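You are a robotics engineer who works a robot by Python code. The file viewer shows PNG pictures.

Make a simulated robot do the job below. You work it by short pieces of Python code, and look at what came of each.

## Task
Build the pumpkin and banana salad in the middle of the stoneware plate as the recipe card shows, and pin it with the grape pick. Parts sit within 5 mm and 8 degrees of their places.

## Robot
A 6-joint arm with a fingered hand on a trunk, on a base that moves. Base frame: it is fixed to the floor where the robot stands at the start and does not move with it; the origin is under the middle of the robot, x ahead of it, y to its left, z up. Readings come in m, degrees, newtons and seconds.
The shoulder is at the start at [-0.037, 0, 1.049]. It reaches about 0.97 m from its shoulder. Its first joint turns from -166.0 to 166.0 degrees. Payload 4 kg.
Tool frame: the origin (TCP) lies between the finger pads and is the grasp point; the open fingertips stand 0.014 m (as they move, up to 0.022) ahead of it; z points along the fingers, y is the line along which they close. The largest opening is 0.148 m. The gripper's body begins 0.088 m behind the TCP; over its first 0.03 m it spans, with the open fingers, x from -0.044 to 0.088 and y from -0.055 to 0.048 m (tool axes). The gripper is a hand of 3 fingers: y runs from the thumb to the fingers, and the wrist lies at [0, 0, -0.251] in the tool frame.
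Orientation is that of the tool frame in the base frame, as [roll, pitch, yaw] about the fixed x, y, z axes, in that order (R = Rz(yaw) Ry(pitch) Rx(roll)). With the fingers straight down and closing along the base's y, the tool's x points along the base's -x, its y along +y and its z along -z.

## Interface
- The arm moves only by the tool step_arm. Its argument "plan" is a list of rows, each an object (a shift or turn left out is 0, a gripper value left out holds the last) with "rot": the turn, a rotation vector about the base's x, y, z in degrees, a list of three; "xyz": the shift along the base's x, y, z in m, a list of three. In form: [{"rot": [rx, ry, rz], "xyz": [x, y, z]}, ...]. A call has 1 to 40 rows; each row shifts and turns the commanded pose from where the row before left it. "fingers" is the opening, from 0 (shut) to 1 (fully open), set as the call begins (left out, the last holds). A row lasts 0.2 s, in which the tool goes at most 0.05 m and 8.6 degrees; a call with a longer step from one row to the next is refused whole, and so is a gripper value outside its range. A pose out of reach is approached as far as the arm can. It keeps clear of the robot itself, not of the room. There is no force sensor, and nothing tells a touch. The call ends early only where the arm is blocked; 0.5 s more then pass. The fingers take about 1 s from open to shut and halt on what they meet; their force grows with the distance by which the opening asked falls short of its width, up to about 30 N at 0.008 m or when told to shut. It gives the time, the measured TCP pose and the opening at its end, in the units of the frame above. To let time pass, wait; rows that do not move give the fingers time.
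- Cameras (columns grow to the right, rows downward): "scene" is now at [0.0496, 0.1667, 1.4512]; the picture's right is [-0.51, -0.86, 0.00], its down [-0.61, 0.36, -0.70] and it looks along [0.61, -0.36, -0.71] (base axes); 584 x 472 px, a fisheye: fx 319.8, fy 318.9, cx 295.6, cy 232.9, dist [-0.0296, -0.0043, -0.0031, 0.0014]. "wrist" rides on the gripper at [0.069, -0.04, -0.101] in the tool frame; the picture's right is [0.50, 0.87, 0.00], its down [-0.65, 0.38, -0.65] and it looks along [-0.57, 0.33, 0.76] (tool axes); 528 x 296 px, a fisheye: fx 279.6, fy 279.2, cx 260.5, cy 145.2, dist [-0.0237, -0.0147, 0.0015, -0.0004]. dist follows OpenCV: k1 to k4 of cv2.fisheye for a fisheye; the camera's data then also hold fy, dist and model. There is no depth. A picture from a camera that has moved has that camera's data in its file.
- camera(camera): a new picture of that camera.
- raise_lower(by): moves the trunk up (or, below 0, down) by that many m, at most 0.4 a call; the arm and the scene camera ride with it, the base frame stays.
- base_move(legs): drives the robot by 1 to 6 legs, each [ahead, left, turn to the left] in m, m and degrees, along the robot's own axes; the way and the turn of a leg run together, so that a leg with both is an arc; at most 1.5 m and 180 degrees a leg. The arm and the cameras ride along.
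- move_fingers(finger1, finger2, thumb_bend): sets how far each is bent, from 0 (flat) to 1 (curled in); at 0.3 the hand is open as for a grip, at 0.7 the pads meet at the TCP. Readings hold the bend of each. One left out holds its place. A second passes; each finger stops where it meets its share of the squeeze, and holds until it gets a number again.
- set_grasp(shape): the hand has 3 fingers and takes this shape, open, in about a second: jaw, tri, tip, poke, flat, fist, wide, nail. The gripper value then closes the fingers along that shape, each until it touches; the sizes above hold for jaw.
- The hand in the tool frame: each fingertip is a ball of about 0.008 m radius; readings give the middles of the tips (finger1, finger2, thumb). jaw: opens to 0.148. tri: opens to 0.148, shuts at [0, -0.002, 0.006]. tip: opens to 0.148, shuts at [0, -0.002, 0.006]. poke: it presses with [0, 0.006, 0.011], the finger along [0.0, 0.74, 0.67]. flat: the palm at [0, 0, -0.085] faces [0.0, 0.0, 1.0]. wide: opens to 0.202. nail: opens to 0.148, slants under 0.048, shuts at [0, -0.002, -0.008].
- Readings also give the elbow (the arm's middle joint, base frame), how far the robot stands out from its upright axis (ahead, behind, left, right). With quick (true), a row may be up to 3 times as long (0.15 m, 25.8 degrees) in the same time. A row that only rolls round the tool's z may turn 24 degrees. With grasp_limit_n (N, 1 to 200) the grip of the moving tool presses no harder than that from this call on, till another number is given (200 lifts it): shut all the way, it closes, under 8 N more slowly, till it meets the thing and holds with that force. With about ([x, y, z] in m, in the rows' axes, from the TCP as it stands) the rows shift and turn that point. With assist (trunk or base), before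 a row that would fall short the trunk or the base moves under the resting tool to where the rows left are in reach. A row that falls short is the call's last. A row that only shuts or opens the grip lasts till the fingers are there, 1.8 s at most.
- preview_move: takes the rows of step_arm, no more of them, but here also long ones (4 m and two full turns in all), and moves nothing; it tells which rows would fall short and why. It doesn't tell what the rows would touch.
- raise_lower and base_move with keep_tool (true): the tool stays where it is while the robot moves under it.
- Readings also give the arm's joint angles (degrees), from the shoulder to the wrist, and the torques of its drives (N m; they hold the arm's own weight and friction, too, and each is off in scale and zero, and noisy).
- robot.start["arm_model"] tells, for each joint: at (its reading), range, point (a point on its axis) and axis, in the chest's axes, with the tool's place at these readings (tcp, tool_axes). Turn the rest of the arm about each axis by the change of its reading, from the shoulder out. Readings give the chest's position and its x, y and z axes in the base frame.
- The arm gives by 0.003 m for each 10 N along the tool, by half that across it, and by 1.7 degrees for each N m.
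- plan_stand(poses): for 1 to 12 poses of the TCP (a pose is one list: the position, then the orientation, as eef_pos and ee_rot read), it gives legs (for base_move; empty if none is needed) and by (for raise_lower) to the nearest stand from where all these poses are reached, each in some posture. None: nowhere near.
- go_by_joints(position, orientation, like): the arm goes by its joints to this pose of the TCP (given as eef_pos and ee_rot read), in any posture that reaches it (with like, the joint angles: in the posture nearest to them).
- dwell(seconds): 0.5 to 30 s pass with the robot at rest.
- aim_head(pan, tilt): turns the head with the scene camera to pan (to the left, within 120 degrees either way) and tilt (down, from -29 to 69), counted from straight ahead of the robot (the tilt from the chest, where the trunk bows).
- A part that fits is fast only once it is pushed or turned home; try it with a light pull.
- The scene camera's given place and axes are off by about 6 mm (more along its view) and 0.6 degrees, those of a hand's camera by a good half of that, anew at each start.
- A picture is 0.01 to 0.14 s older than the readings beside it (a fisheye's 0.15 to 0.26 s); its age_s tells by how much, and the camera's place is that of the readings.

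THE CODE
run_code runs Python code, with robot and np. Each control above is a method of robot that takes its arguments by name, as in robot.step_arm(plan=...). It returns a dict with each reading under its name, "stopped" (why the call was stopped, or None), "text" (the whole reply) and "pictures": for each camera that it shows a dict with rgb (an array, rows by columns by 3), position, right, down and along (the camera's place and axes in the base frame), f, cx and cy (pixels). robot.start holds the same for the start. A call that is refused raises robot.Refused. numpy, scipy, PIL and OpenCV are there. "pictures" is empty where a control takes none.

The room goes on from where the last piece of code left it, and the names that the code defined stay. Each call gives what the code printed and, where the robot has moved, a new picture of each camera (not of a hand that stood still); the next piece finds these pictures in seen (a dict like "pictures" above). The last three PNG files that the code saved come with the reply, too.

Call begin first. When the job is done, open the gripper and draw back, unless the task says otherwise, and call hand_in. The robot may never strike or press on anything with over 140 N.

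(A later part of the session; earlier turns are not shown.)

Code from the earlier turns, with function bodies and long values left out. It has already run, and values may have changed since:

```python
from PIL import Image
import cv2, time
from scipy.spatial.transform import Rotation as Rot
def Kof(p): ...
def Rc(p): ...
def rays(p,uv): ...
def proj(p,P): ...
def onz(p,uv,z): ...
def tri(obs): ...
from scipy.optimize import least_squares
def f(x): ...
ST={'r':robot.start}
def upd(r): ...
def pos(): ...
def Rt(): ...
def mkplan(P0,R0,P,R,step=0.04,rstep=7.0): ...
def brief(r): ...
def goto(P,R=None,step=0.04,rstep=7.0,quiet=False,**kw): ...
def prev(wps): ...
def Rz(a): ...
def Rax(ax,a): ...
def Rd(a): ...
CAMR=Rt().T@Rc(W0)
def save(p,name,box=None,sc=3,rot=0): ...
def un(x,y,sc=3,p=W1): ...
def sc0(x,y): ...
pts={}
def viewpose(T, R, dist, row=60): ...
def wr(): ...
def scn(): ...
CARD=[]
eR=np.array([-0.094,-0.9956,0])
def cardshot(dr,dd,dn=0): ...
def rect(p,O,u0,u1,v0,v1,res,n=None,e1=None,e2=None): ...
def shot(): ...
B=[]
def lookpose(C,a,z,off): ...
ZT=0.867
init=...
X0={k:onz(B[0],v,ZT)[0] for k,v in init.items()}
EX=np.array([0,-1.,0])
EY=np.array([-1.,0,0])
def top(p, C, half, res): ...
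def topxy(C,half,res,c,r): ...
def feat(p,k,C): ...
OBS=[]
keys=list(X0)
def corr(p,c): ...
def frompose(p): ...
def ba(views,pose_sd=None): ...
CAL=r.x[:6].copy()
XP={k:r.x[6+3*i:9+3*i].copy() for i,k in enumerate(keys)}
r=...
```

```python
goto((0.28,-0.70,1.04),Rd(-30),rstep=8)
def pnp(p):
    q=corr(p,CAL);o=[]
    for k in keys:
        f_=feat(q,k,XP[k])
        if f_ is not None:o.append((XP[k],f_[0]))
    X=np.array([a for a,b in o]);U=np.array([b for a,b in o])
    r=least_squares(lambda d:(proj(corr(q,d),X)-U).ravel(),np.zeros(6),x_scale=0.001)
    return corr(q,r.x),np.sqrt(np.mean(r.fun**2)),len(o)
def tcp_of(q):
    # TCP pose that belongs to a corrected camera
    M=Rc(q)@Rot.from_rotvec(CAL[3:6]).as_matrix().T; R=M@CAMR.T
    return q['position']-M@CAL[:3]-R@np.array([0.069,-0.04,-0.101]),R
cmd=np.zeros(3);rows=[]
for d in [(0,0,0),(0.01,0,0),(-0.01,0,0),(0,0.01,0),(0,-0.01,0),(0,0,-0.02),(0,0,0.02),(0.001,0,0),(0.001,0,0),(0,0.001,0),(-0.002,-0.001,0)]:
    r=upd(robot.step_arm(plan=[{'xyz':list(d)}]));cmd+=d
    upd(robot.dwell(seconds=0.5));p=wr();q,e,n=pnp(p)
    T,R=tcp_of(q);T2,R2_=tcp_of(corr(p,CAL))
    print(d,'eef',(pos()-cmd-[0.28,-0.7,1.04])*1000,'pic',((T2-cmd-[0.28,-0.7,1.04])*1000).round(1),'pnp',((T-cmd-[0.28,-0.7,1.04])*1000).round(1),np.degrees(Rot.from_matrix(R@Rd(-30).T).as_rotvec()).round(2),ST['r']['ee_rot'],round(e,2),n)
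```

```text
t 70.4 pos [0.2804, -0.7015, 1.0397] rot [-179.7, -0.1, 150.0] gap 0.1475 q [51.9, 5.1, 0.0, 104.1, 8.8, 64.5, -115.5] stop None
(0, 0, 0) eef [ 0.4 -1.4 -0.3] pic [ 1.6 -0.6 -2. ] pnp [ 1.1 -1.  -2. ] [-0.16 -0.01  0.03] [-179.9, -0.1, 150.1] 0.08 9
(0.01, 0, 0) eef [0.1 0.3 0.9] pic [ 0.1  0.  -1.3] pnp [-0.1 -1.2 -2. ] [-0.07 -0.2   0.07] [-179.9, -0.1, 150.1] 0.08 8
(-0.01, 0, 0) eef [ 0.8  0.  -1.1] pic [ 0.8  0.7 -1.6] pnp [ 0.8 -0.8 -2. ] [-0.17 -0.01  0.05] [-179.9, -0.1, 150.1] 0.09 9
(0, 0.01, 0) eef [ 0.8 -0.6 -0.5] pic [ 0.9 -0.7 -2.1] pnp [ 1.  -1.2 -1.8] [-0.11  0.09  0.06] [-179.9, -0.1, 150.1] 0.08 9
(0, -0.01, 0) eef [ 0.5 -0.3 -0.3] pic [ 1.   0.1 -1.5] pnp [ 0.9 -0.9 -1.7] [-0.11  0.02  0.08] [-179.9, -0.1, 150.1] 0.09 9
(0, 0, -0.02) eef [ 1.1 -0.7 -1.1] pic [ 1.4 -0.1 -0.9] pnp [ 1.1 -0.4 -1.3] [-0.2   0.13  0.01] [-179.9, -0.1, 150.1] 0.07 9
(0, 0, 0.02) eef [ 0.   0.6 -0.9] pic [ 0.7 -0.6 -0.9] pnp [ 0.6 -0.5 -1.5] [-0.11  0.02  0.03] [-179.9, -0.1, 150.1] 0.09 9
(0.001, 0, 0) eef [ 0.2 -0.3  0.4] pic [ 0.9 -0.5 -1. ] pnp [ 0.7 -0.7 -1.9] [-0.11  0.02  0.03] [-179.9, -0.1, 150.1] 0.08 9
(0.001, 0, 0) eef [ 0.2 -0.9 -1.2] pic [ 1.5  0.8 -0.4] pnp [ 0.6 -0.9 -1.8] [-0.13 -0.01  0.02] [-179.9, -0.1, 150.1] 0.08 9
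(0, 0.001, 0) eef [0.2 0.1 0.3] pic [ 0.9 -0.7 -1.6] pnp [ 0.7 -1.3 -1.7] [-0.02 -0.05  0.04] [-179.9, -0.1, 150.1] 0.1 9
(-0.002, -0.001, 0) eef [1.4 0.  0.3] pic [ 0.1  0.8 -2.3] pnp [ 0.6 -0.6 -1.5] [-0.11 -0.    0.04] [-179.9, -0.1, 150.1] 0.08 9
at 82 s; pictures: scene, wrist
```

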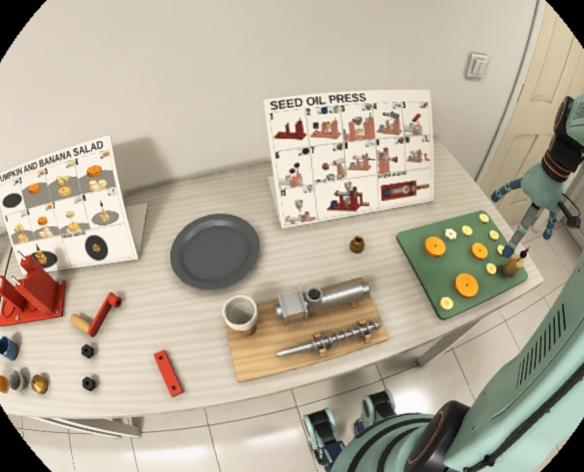

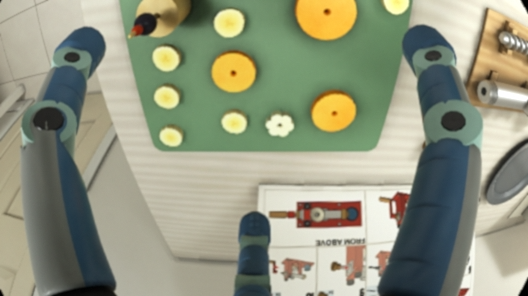

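```python
CM={'P':np.array([0.2805,-0.7003,1.0397]),'R':Rot.from_euler('xyz',[-179.9,-0.05,150.05],degrees=True).as_matrix()}
LOG=[]
def resid():
    return (pos()-CM['P'])*1000,np.degrees(Rot.from_matrix(Rt()@CM['R'].T).as_rotvec())
def go(P=None,R=None,step=0.04,rstep=8.0,quiet=False,**kw):
    R=CM['R'] if R is None else R; P=CM['P'] if P is None else np.array(P,float)
    pl=mkplan(CM['P'],CM['R'],P,R,step,rstep)
    while pl:
        r=upd(robot.step_arm(plan=pl[:40],**kw)); pl=pl[40:]
        if r['stopped']:
            print('STOPPED',r['text']);CM['P'],CM['R']=pos(),Rt();raise RuntimeError('stopped')
    CM['P'],CM['R']=P.copy(),R.copy()
    a,b=resid();LOG.append((P.copy(),a,b))
    if not quiet: print('t',r['clock'],'cmd',P.round(4),'res',a.round(1),b.round(2),'gap',r['finger_gap'],'q',r['joint angles'])
    return r
def shot():
    upd(robot.dwell(seconds=0.5))
    p=dict(wr());p['tcp']=pos();p['R']=Rt();p['cP']=CM['P'].copy();p['cR']=CM['R'].copy();p['tips']=np.array(ST['r']['fingertips']);return p
def tiltpose(C,a,tilt,dist,row=100):
    az=np.radians(30+a);ax=[np.sin(az),-np.cos(az),0]
    R=Rax(ax,tilt)@Rd(a)
    P,cam=viewpose(C,R,dist,row);return P,R
B2=[]
C=np.array([0.34,-0.69,0.87])
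for a,t,dist in [(-30,-25,0.28),(-90,-28,0.28),(-90,0,0.26),(-120,22,0.28),(-150,-28,0.28),(-200,-25,0.28),(-200,0,0.27),(-140,0,0.24),(-60,0,0.26),(0,-15,0.28)]:
    P,R=tiltpose(C,a,t,dist,105);print(P)
    assert P[2]>0.97
```

```text
[ 0.3319 -0.695   1.0239]
[ 0.3357 -0.6925  1.0241]
[ 0.3051 -0.639   0.9892]
[ 0.335  -0.5719  0.969 ]
Traceback (most recent call last):
  File "code19", line 28, in <module>
    assert P[2]>0.97
           ^^^^^^^^^
AssertionError
at 82 s; pictures: none, as the robot has not moved
```

```python
for a,t,dist in [(-30,-25,0.28),(-90,-28,0.28),(-90,0,0.26),(-120,20,0.31),(-150,-28,0.28),(-200,-25,0.29),(-200,0,0.29),(-140,0,0.25),(-60,0,0.27),(0,-15,0.29)]:
    P,R=tiltpose(C,a,t,dist,105)
    assert P[2]>0.97
    go(P,R);B2.append(shot())
```

```text
t 82.9 cmd [ 0.3319 -0.695   1.0239] res [ 0.9  0.2 -0.1] [-0.09  0.33  0.  ] gap 0.1475 q [37.2, 22.6, 0.0, 81.9, -9.3, 87.4, -96.0]
t 85.4 cmd [ 0.3357 -0.6925  1.0241] res [ 1.1 -0.4 -1.5] [ 0.2  -0.18 -0.1 ] gap 0.1475 q [48.2, 29.1, 0.0, 74.0, 12.8, 97.9, -51.3]
t 87.1 cmd [ 0.3051 -0.639   0.9892] res [ 0.5  0.6 -0.4] [ 0.1 -0.1  0.2] gap 0.1475 q [42.6, 3.8, 0.0, 113.5, 8.7, 55.3, -47.5]
t 89.0 cmd [ 0.3345 -0.5517  0.9913] res [ 1.2  1.3 -0.4] [-0.05  0.05  0.06] gap 0.1475 q [15.5, -4.3, 0.0, 124.0, -22.7, 47.2, 29.6]
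t 91.6 cmd [ 0.3357 -0.6875  1.0241] res [ 1.  -0.5  0. ] [-0.07 -0.05 -0.26] gap 0.1475 q [58.1, 18.1, 0.0, 94.4, 33.8, 79.2, -10.4]
t 94.0 cmd [ 0.3484 -0.6833  1.0338] res [ 0.8 -0.7  0. ] [ 0.01 -0.15 -0.07] gap 0.1475 q [55.7, 4.2, 0.0, 111.5, 39.6, 53.9, 32.7]
t 95.7 cmd [ 0.4157 -0.6714  1.0145] res [1.7 1.2 0. ] [-0.28  0.1  -0.1 ] gap 0.1475 q [36.7, 16.9, 0.0, 88.5, 6.4, 66.3, 70.8]
t 98.1 cmd [ 0.355  -0.6356  0.9807] res [ 1.4  1.2 -0. ] [-0.09 -0.21  0.2 ] gap 0.1475 q [37.6, 8.8, 0.0, 107.3, 7.8, 55.7, 8.0]
t 101.3 cmd [ 0.2796 -0.6607  0.9976] res [-1.1 -0.5 -0.5] [ 0.27 -0.07  0.1 ] gap 0.1475 q [47.9, 3.2, 0.0, 113.7, 9.4, 56.7, -83.1]
t 103.7 cmd [ 0.3099 -0.7133  1.0297] res [ 0.1  0.  -2. ] [ 0.13  0.25 -0.06] gap 0.1475 q [41.8, 12.2, 0.0, 95.6, -7.9, 69.5, -128.8]
at 104 s; pictures: scene, wrist
```

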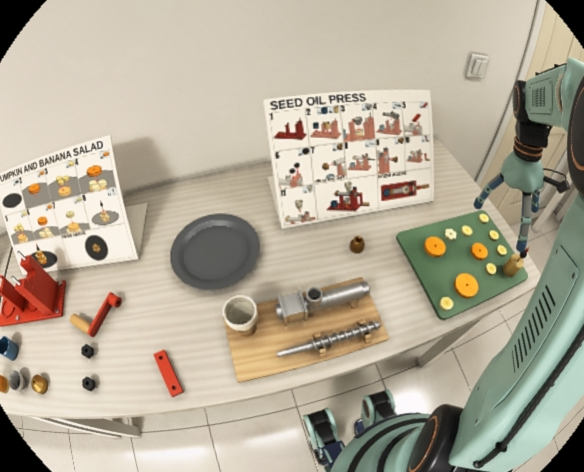

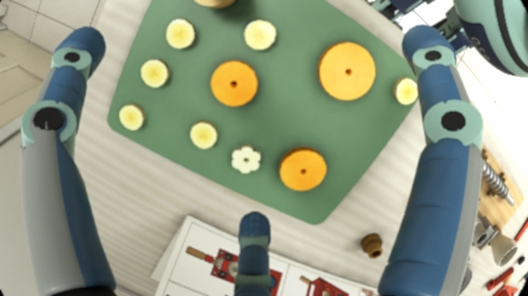

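```python
ALL=B+B2
NP_=np.mean([p['R'].T@(p['position']-p['tcp']) for p in ALL],0)
NR_=Rot.from_matrix([p['R'].T@Rc(p) for p in ALL]).mean().as_matrix()
print('nominal camera in tool',NP_,NR_)
def toolpose(p):
    R2=Rc(p)@NR_.T;T2=p['position']-R2@NP_
    Ps=[p['tcp'],T2];Rs=[p['R'],R2]
    if 'cP' in p: Ps.append(p['cP']+CM.get('off',np.zeros(3)));Rs.append(p['cR'])
    return np.mean(Ps,0),Rot.from_matrix(Rs).mean().as_matrix()
def camat(p,T,R,hp,hR):
    q=dict(p);q['position']=T+R@hp;M=R@hR;q.update(right=M[:,0],down=M[:,1],along=M[:,2]);return q
OBS=[]
for i,p in enumerate(ALL):
    q=corr(p,CAL)
    for k in keys:
        f_=feat(q,k,XP[k])
        if f_ is not None: OBS.append((i,k,f_[0],f_[1]))
TP=[toolpose(p) for p in ALL]
def res(x):
    hp=NP_+x[:3];hR=NR_@Rot.from_rotvec(x[3:6]).as_matrix();X=x[6:36].reshape(-1,3);d=x[36:].reshape(-1,6);out=[]
    for i,p in enumerate(ALL):
        q=camat(p,TP[i][0]+d[i,:3],Rot.from_rotvec(d[i,3:]).as_matrix()@TP[i][1],hp,hR)
        o=[(keys.index(k),uv) for j,k,uv,a in OBS if j==i]
        out.append((proj(q,X[[a for a,b in o]])-np.array([b for a,b in o])).ravel()/0.2)
    out.append((d/np.array([0.0004]*3+[0.0015]*3)).ravel());out.append(x[:6]/np.array([0.004]*3+[0.007]*3))
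    return np.concatenate(out)
x0=np.concatenate([np.zeros(6),np.array([XP[k] for k in keys]).ravel(),np.zeros(6*len(ALL))])
r=least_squares(res,x0,x_scale=0.001,loss='soft_l1',f_scale=2)
cov=np.linalg.inv(r.jac.T@r.jac);sd=np.sqrt(np.diag(cov))
print(np.sqrt(np.mean(r.fun**2)),r.x[:3],sd[:3],np.degrees(r.x[3:6]),np.degrees(sd[3:6]))
HP=NP_+r.x[:3];HR=NR_@Rot.from_rotvec(r.x[3:6]).as_matrix();print(HP)
XP={k:r.x[6+3*i:9+3*i].copy() for i,k in enumerate(keys)}
for k in keys:print(k,XP[k])
print((r.x[36:].reshape(-1,6)*np.array([1000]*3+[57.3]*3)).round(2))
def cam(p):
    T,R=toolpose(p);return camat(p,T,R,HP,HR)
def camtool(p): return camat(p,np.zeros(3),np.eye(3),HP,HR)
from PIL import ImageDraw
def overlay(q,name,P3=(),circles=(),sc=3,box=None):
    im=Image.fromarray(q['rgb']).resize((int(q['rgb'].shape[1]*sc),int(q['rgb'].shape[0]*sc)),Image.BICUBIC);d=ImageDraw.Draw(im)
    for X in P3:
        u,v=(proj(q,X)[0]+0.5)*sc;d.line([u-6,v,u+6,v],fill='red');d.line([u,v-6,u,v+6],fill='red')
    for c in circles:
        C_,rad=c[:2];n=c[2] if len(c)>2 else np.array([0,0,1.])
        if isinstance(n,str): n=np.array(C_)-q['position']
        n=n/np.linalg.norm(n);a=np.cross(n,[0.3,0.9,0.1]);a/=np.linalg.norm(a);b=np.cross(n,a);t=np.linspace(0,2*np.pi,60)
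        uv=(proj(q,np.array(C_)+rad*(np.cos(t)[:,None]*a+np.sin(t)[:,None]*b))+0.5)*sc
        d.line([tuple(x) for x in uv],fill='magenta')
    if box: im=im.crop([int(b*sc) for b in box])
    if name: im.save(name)
    return im
tips=np.array([[0.0709,0.041,0.006],[-0.0709,0.041,0.006],[0,-0.082,0.006]])
overlay(camtool(B2[-1]),'t.png',list(tips)+[np.zeros(3)],[(t,0.008,'v') for t in tips])
```

```text
nominal camera in tool [ 0.0683 -0.0399 -0.0997] [[ 0.5002 -0.6554 -0.566 ]
 [ 0.8659  0.3781  0.3274]
 [-0.0006 -0.6539  0.7566]]
0.5966090766652595 [-0.0029  0.0066  0.0043] [0.0006 0.0005 0.0011] [ 0.0507  0.1045 -0.2512] [0.0516 0.1014 0.1386]
[ 0.0654 -0.0333 -0.0955]
PB [ 0.2652 -0.6336  0.8705]
PS [ 0.3351 -0.725   0.8707]
PM [ 0.384  -0.6102  0.8706]
FL [ 0.4045 -0.6729  0.8682]
b1 [ 0.2432 -0.5619  0.8698]
b2 [ 0.2802 -0.7271  0.8697]
b3 [ 0.3156 -0.7968  0.8698]
b4 [ 0.3644 -0.8041  0.8697]
b5 [ 0.423  -0.8101  0.8698]
b6 [ 0.4012 -0.727   0.8697]
[[-0.18  0.47  0.03  0.04 -0.02  0.07]
 [ 0.05 -0.15 -0.14 -0.02 -0.    0.03]
 [-0.05 -0.43  0.38 -0.    0.03  0.01]
 [-0.3   0.23 -0.16  0.03  0.03  0.04]
 [-0.55 -0.05  0.05  0.03  0.06 -0.03]
 [-0.05  0.21  0.24  0.01  0.02  0.04]
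 [ 0.59 -0.14 -0.09  0.   -0.04  0.02]
 [ 0.49  0.34 -0.49  0.04 -0.04 -0.03]
 [-0.28 -0.45 -0.01 -0.06  0.03 -0.03]
 [ 0.06 -0.15 -0.19 -0.05  0.02  0.02]
 [-0.    0.29  0.02  0.04  0.01 -0.03]
 [ 0.08  0.12  0.15 -0.01 -0.05  0.02]
 [ 0.29  0.42 -0.13 -0.04 -0.02  0.04]
 [-0.09 -0.07  0.57  0.01  0.04 -0.06]
 [ 0.22 -0.04 -0.24  0.02 -0.06 -0.05]
 [ 0.54 -0.18  0.42 -0.07 -0.03  0.07]
 [-0.61 -0.08 -0.2   0.01  0.04 -0.03]
 [-0.3   0.06 -0.21  0.02  0.02  0.02]
 [ 0.11 -0.4   0.09 -0.05  0.01 -0.08]]
at 104 s; pictures: t.png
```

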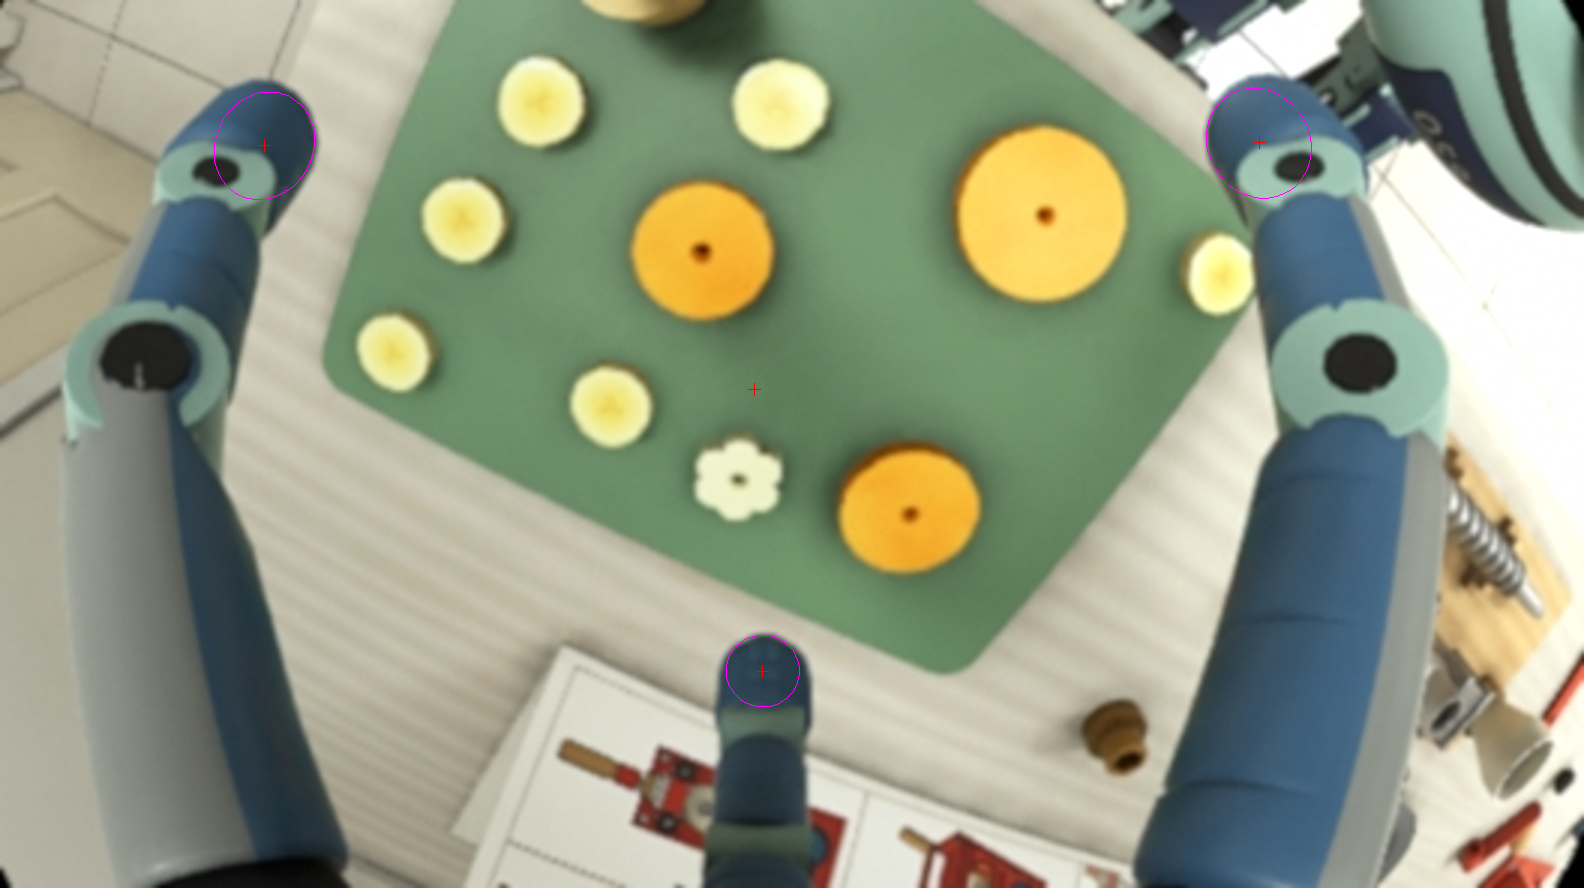

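```python
def topimg(q,C,half,res): return Image.fromarray(top(q,C,half,res))
def edgefit(q,C,r0,chan=lambda im:im[...,0],dr=0.004,angs=None,sign=-1,res=0.0001):
    # radial edge search in the plane z=C[2]
    angs=np.radians(np.arange(0,360,5)) if angs is None else np.radians(angs)
    rs=np.arange(r0-dr,r0+dr,res)
    X=np.array(C)+np.stack([np.cos(angs)[:,None]*rs,np.sin(angs)[:,None]*rs,0*angs[:,None]*rs],-1)
    uv=proj(q,X.reshape(-1,3)).reshape(len(angs),len(rs),2).astype(np.float32)
    im=cv2.remap(q['rgb'].astype(np.float32),uv[...,0],uv[...,1],cv2.INTER_CUBIC,borderMode=cv2.BORDER_CONSTANT,borderValue=(np.nan,)*3)
    g=chan(im);g=cv2.GaussianBlur(g,(0,1),sigmaX=4,sigmaY=0.01);d=sign*np.gradient(g,axis=1);d[:,:4]=0;d[:,-4:]=0
    ok=np.isfinite(d).all(1);d=np.nan_to_num(d);i=d.argmax(1)
    pts=X[np.arange(len(angs)),i][ok];return pts,d.max(1)[ok]
def circfit(pts,r=None):
    c=pts[:,:2].mean(0);r0=np.linalg.norm(pts[:,:2]-c,axis=1).mean()
    f=lambda x:np.linalg.norm(pts[:,:2]-x[:2],axis=1)-(x[2] if r is None else r)
    s=least_squares(f,[c[0],c[1],r0],loss='cauchy',f_scale=0.0003,x_scale=0.001);return s.x,np.median(np.abs(s.fun))
for k,r0 in [('PB',0.031),('PM',0.028),('PS',0.025),('b2',0.015),('b6',0.015)]:
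    for p in [B2[0],B2[1],B2[4],B2[9]]:
        q=cam(p);pt,w=edgefit(q,XP[k],r0)
        if len(pt)>30:
            x,e=circfit(pt);print(k,((x[:2]-XP[k][:2])*1000).round(1),round(x[2]*1000,2),round(e*1000,2),len(pt))
ims=[topimg(cam(p),XP['FL'],0.025,0.0001) for p in [B[4],B2[1],B2[4]]]
Image.fromarray(np.hstack([np.array(i) for i in ims])).save('f.png')
ims=[]
for p in [B[5],B[4],B2[3],B2[7],B2[8]]:
    q=cam(p);u,v=proj(q,[0.245,-0.81,0.93])[0];print(u,v)
    ims.append(np.array(Image.fromarray(q['rgb']).crop((int(u)-30,int(v)-70,int(u)+30,int(v)+60)).resize((360,780),Image.BICUBIC)))
Image.fromarray(np.hstack(ims)).save('pk.png')
```

```text
PB [0.  0.4] 30.07 0.1 59
PB [ 0.1 -0.5] 30.11 0.1 48
PB [ 0.4 -0.2] 30.03 0.11 72
PB [-0.1  0.6] 30.07 0.15 72
PM [0.4 0.3] 26.66 0.17 72
PM [ 0.1 -0.5] 26.55 0.13 72
PM [ 0.2 -0.3] 26.46 0.1 45
PM [-0.1  0.5] 26.73 0.23 72
PS [0.3 0.5] 23.05 0.17 72
PS [ 0.2 -0.2] 23.08 0.09 72
PS [0.4 0.4] 23.01 0.09 72
PS [0.1 0.7] 23.09 0.14 72
b2 [-0.   0.2] 14.84 0.19 72
b2 [-0.  -0.5] 14.88 0.19 72
b2 [0.4 0.1] 14.9 0.14 72
b2 [0.1 0.4] 14.77 0.2 72
b6 [0.  0.3] 14.93 0.21 72
b6 [ 0.1 -0.2] 14.82 0.21 72
b6 [-0.   0.2] 14.76 0.2 72
b6 [-0.1  0.5] 14.78 0.26 72
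174.14525943565476 236.54833200495028
314.5681698343511 234.55126807524312
191.65905616322192 193.3719866797126
215.32664017691584 247.55904609396208
82.6545091381154 124.72345623783342
at 104 s; pictures: f.png, pk.png
```

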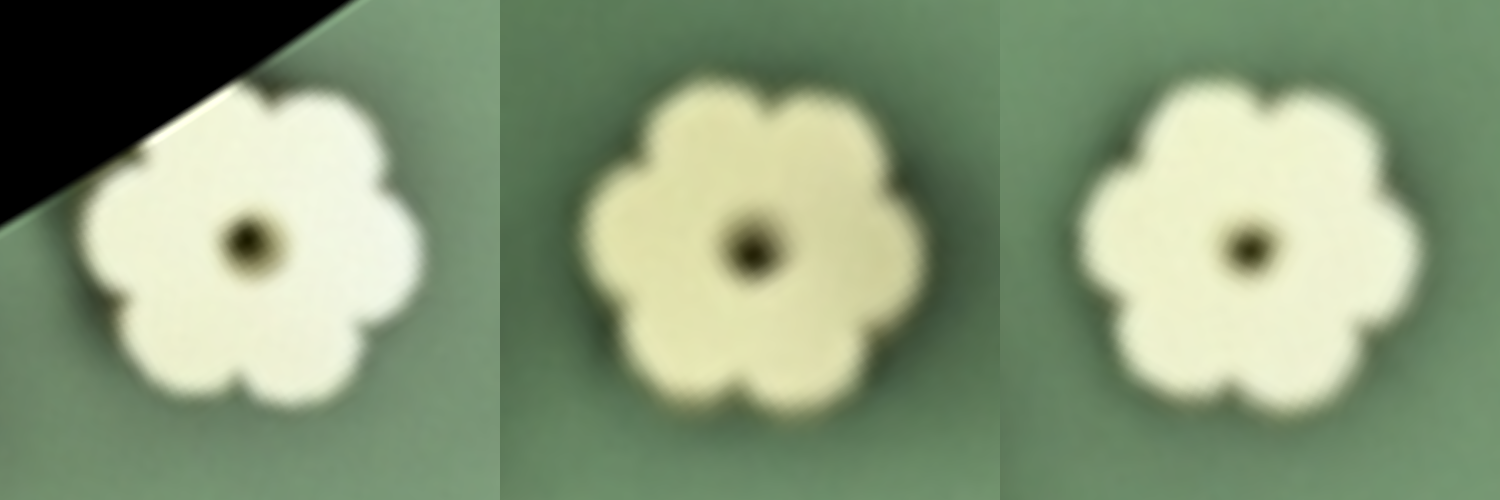

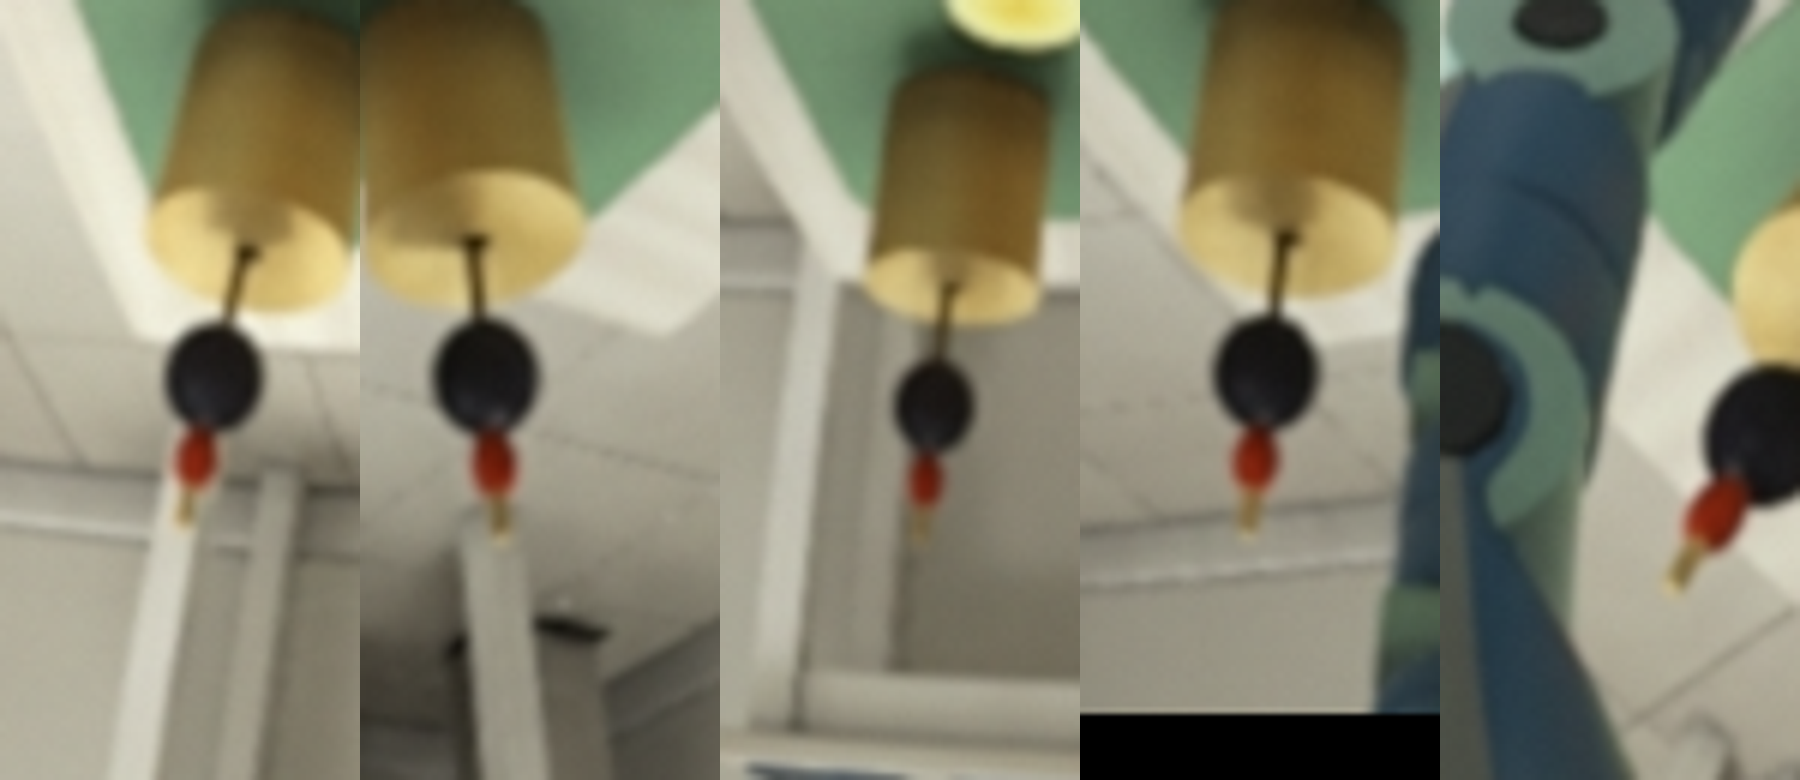

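```python
# board top: the edges of the board as seen from different sides
def green(im): return im[...,1]-0.5*(im[...,0]+im[...,2])
def lineedge(q,z,axis,c0,span,sign):
    ts=np.linspace(span[0],span[1],15);ss=np.arange(c0-0.015,c0+0.015,0.0002)
    X=np.zeros((len(ts),len(ss),3));X[...,2]=z;X[...,axis]=ss;X[...,1-axis]=ts[:,None]
    uv=proj(q,X.reshape(-1,3)).reshape(len(ts),len(ss),2).astype(np.float32)
    im=cv2.remap(q['rgb'].astype(np.float32),uv[...,0],uv[...,1],cv2.INTER_CUBIC,borderMode=cv2.BORDER_CONSTANT,borderValue=(np.nan,)*3)
    g=im[...,0]; d=sign*np.gradient(cv2.GaussianBlur(g,(0,1),sigmaX=3,sigmaY=0.01),axis=1);ok=np.isfinite(d).all(1)&(np.nan_to_num(d).max(1)>3)
    if ok.sum()<8: return None
    s=ss[np.nan_to_num(d).argmax(1)][ok];t=ts[ok]
    return np.median(s),np.std(s)
for axis,c0,span,sign in [(0,0.452,(-0.76,-0.68),1),(1,-0.838,(0.33,0.40),-1)]:
    rows=[]
    for p in ALL:
        q=cam(p)
        if (q['position'][axis]-c0)*sign>0: continue
        e=lineedge(q,0.86,axis,c0,span,sign)
        if e and e[1]<0.001:
            sl=(e[0]-q['position'][axis])/(0.86-q['position'][2]);rows.append((e[0],sl))
    rows=np.array(rows);print(rows.T)
    A=np.c_[np.ones(len(rows)),-rows[:,1]];x=np.linalg.lstsq(A,rows[:,0],rcond=None)[0];print(x[0],0.86+x[1],np.std(A@x-rows[:,0]))
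# pick
views=[B[5],B[4],B2[3],B2[7]]
offs=[(144,166),(284,164),(161,123),(185,177)]
feats={'hole':[(248,252),(475,241),(951,287),(1288,236)],'grape':[(214,378),(487,377),(934,406),(1267,372)],'bead':[(196,461),(495,464),(926,480),(1255,461)],'top':[(185,528),(503,543),(920,543),(1247,537)]}
PK={}
for k,v in feats.items():
    X,e=tri([(cam(p),(o[0]+(a[0]-360*i)/6-0.5,o[1]+a[1]/6-0.5)) for i,(p,o,a) in enumerate(zip(views,offs,v))]);PK[k]=X;print(k,X,e)
q=cam(B[4]);D=np.linalg.norm(PK['grape']-q['position']);print('grape w,h',104/6/279.6*D,118/6/279.6*D,'stick',17/6/279.6*D,'holder',220/6/279.6*np.linalg.norm(PK['hole']-q['position']))
```

```text
[[ 0.4546  0.4552  0.4552  0.454   0.4548  0.4554  0.4554  0.4554  0.4546  0.4548  0.4556  0.4562  0.4552  0.455 ]
 [-0.9461 -0.6649 -0.493  -1.0114 -0.9077 -0.6833 -0.5286 -0.4449 -0.8108 -0.5916 -0.3755 -0.332  -1.0183 -0.6683]]
0.45630061131398114 0.8582262743979319 0.00032299432168605985
[[-0.8444 -0.8434 -0.8429 -0.8442 -0.8438 -0.8432 -0.8444 -0.8434 -0.8444 -0.8432 -0.8436 -0.844  -0.843  -0.8436 -0.8438 -0.843 ]
 [ 0.4834  0.9231  0.9071  0.491   0.9705  1.0284  0.3589  0.5426  0.6034  1.1994  0.6059  0.5527  0.725   1.2777  0.9546  0.3935]]
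-0.8442216569772355 0.8592305562201252 0.00045836536708221496
hole [ 0.2586 -0.7864  0.9046] [0.0003, 0.0002, 0.0008, 0.0004]
grape [ 0.2573 -0.7864  0.9332] [0.0003, 0.0002, 0.0006, 0.0005]
bead [ 0.257  -0.7863  0.9505] [0.0001, 0.0003, 0.0004, 0.0004]
top [ 0.2571 -0.786   0.9647] [0.0009, 0.0004, 0.0006, 0.0005]
grape w,h 0.017820393366877837 0.02021929247395755 stick 0.002912948915739647 holder 0.03969884192411378
at 104 s; pictures: none, as the robot has not moved
```

```python
def camcard(p):
    R=Rc(p)@NR_.T;T=p['position']-R@NP_;return camat(p,T,R,HP,HR)
CQ=[camcard(p) for p in CARD]
a=rect(CQ[1],pts['p2']+eR*0.098,-0.04,0.04,-0.03,0.04,0.0001)
b=rect(CQ[4],pts['above'],-0.04,0.04,-0.035,0.035,0.0001)
h=min(a.shape[0],b.shape[0]);Image.fromarray(np.hstack([a[:h],b[:h]])).save('c1.png')
a=rect(CQ[8],pts['p6']-eR*0.098,-0.04,0.04,-0.04,0.03,0.0001)
b=rect(CQ[4],pts['above'],-0.016,0.016,-0.014,0.014,0.00004)
h=min(a.shape[0],b.shape[0]);Image.fromarray(np.hstack([a[:h],b[:h]])).save('c2.png')
```

```text
at 104 s; pictures: c1.png, c2.png
```

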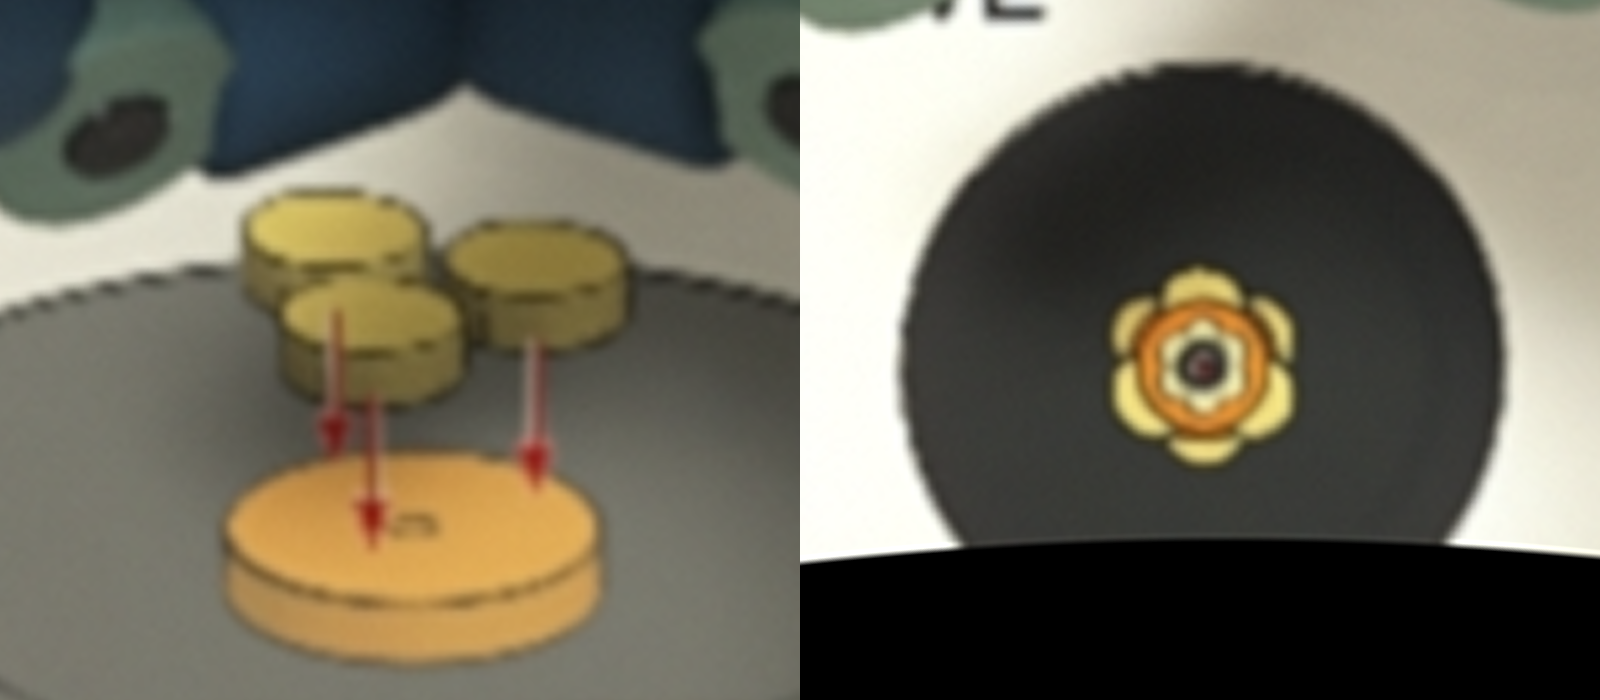

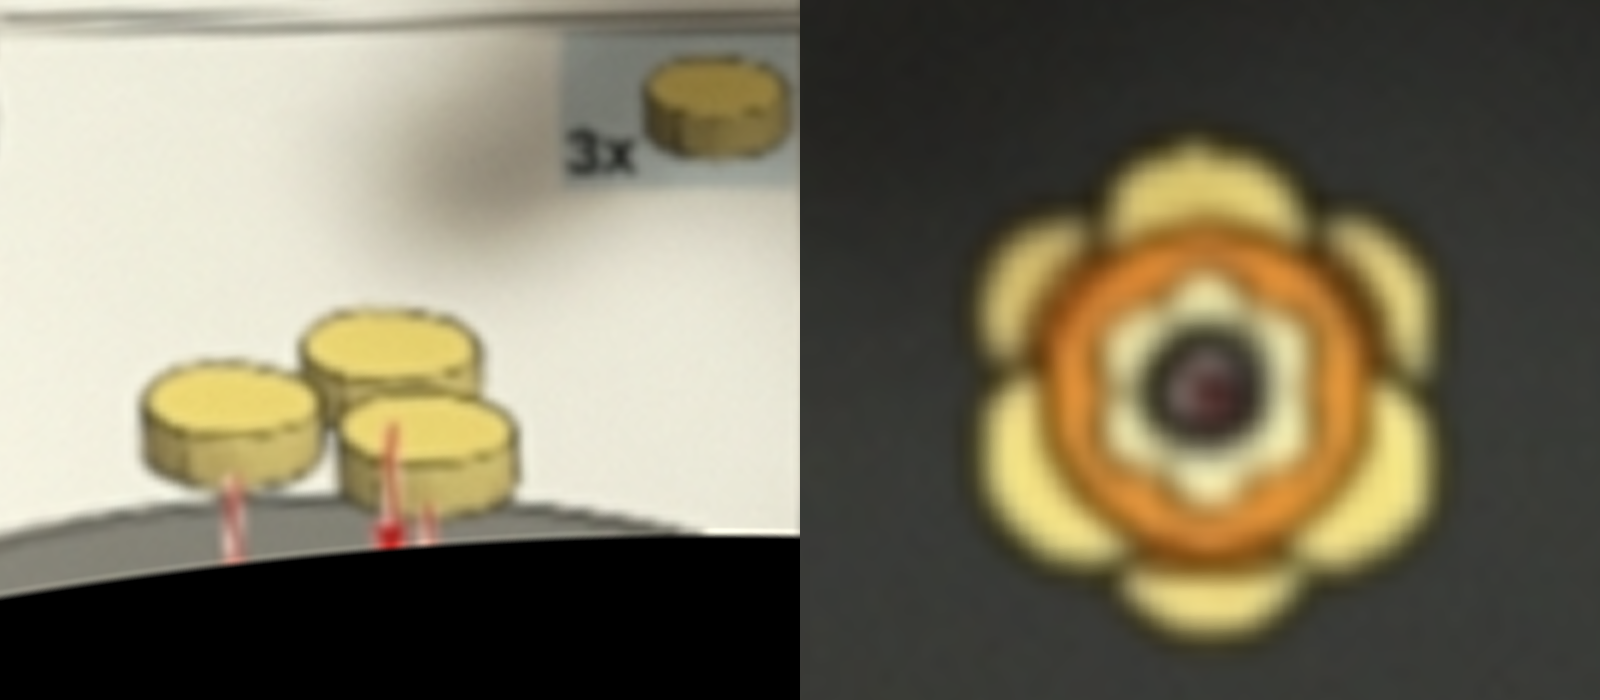

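```python
CM['P']=CM['P']+np.array([0.0005,0.0,-0.0003])
go((0.33,-0.62,1.06),Rd(-30))
go((0.40,-0.2,1.06),Rd(-30))
PC=np.array([0.525,-0.12,0.855])
PL=[]
for a,t,dist in [(-30,-10,0.29),(30,-10,0.29),(-30,0,0.24),(-90,-10,0.29),(-130,-10,0.30)]:
    P,R=tiltpose(PC,a,t,dist,105);print(P)
    go(P,R);PL.append(shot())
Image.fromarray(np.vstack([np.hstack([PL[i*2+j]['rgb'] for j in range(2)]) for i in range(2)])).resize((1584,888),Image.LANCZOS).save('b.png')
```

```text
t 105.6 cmd [ 0.33 -0.62  1.06] res [-0.1 -0.2 -0.3] [ 0.15  0.26 -0.2 ] gap 0.1475 q [39.3, 0.3, 0.0, 105.0, 7.1, 67.0, -101.8]
t 108.2 cmd [ 0.4  -0.2   1.06] res [-0.4  1.1  0.2] [-0.09  0.05 -0.1 ] gap 0.1475 q [-26.2, 3.3, 0.0, 99.4, -4.9, 68.2, -32.5]
[ 0.4735 -0.1252  1.0108]
t 109.2 cmd [ 0.4735 -0.1252  1.0108] res [-1.4  0.7 -2.2] [-0.05  0.43 -0.08] gap 0.1475 q [-27.4, 26.9, 0.0, 72.2, -0.1, 81.0, -32.7]
[ 0.5037 -0.1672  1.0108]
t 111.7 cmd [ 0.5037 -0.1672  1.0108] res [-0.7  1.  -0.8] [ 0.02 -0.16  0.09] gap 0.1475 q [-26.7, 27.7, 0.0, 70.5, -10.3, 81.0, -91.3]
[ 0.4742 -0.1244  0.9573]
t 114.2 cmd [ 0.4742 -0.1244  0.9573] res [-0.6  1.2  0.2] [ 0.06  0.31 -0.1 ] gap 0.1475 q [-29.1, 23.6, 0.0, 86.5, -5.5, 61.2, -28.7]
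[ 0.4948 -0.078   1.0108]
t 116.6 cmd [ 0.4948 -0.078   1.0108] res [ 0.6  0.1 -0.7] [-0.25 -0.04 -0.02] gap 0.1475 q [-28.4, 27.5, 0.0, 71.0, 5.1, 72.8, 26.4]
[ 0.5294 -0.0646  1.02  ]
t 118.7 cmd [ 0.5294 -0.0646  1.02  ] res [0.7 1.6 0.3] [-0.07  0.14 -0.11] gap 0.1475 q [-28.9, 29.0, 0.0, 66.9, 3.2, 69.1, 67.2]
at 119 s; pictures: scene, wrist, b.png
```

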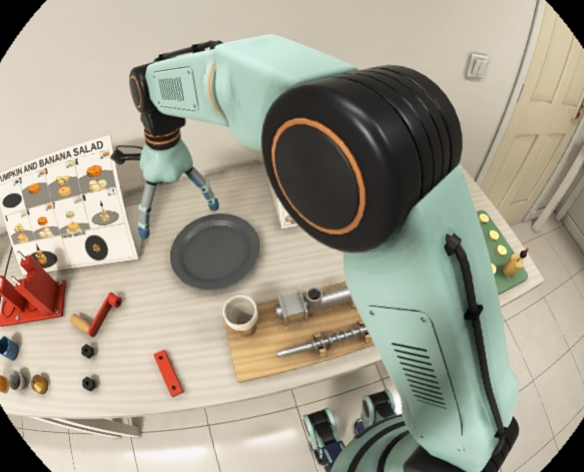

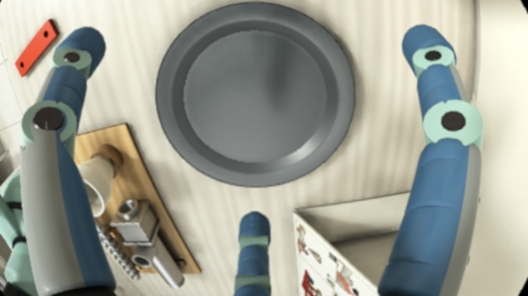

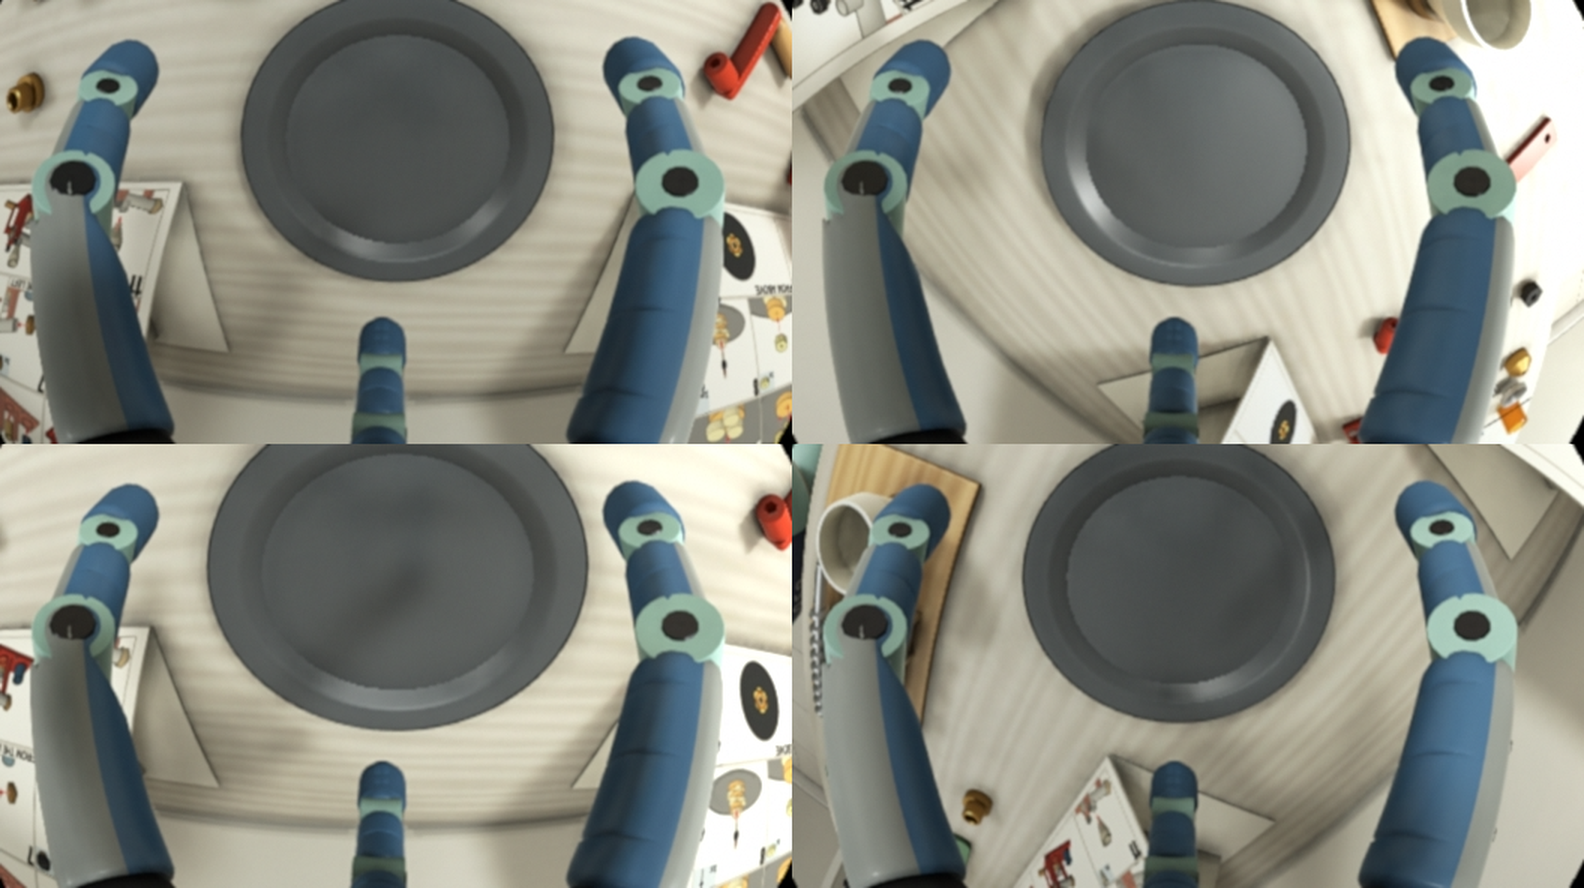

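```python
def multi_circle(views,C,r0,dr,chan,sign,minw,iters=3,angs=None):
    C=np.array(C,float)
    for it in range(iters):
        data=[]
        for q in views:
            pt,w=edgefit(q,C,r0,chan,dr,angs=angs,sign=sign(q) if callable(sign) else sign)
            pt=pt[w>minw]
            data.append((q['position'],pt-q['position']))
        def f(x):
            out=[]
            for o,d in data:
                X=o+d*((x[2]-o[2])/d[:,2])[:,None];out.append(np.linalg.norm(X[:,:2]-x[:2],axis=1)-x[3])
            return np.concatenate(out)
        s=least_squares(f,[*C,r0],loss='cauchy',f_scale=0.0004,x_scale=0.001);C=s.x[:3];r0=s.x[3];dr=max(0.002,dr/2)
    return s.x,np.median(np.abs(s.fun)),len(s.fun)
Q=[cam(p) for p in PL]
x,e,n=multi_circle(Q,[0.525,-0.116,0.865],0.103,0.012,lambda im:im.mean(-1),1,1.0,4);print(x,e,n);RIM=x
for q in Q:
    pt,w=edgefit(q,x[:3],x[3],lambda im:im.mean(-1),0.003,sign=1);print(circfit(pt))
def edgeabs(im):
    g=cv2.GaussianBlur(im.mean(-1),(0,1),sigmaX=5,sigmaY=0.01);return np.cumsum(np.nan_to_num(np.abs(np.gradient(g,axis=1)),nan=0),axis=1)+0*g
x,e,n=multi_circle(Q,[x[0],x[1],0.853],0.075,0.006,edgeabs,1,0.2,4);print(x,e,n)
Image.fromarray(np.vstack([np.hstack([np.array(overlay(Q[i*2+j],None,[x[:3]],[(x[:3],x[3]),(RIM[:3],RIM[3])],sc=3,box=(130,0,400,200))) for j in range(2)]) for i in range(2)])).save('b.png')
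```

```text
[ 0.518  -0.1157  0.8669  0.1045] 0.00028852605608192805 311
(array([ 0.5182, -0.1158,  0.1046]), np.float64(0.0001504307194645088))
(array([ 0.5171, -0.1159,  0.1043]), np.float64(0.00011516125248510478))
(array([ 0.518 , -0.1156,  0.1046]), np.float64(0.00012426292693255847))
(array([ 0.5179, -0.1153,  0.1043]), np.float64(0.0001346897031766353))
(array([ 0.5183, -0.1161,  0.1046]), np.float64(0.00016795266214222893))
[ 0.5178 -0.1157  0.856   0.0755] 0.00020330219475649114 331
at 119 s; pictures: b.png
```

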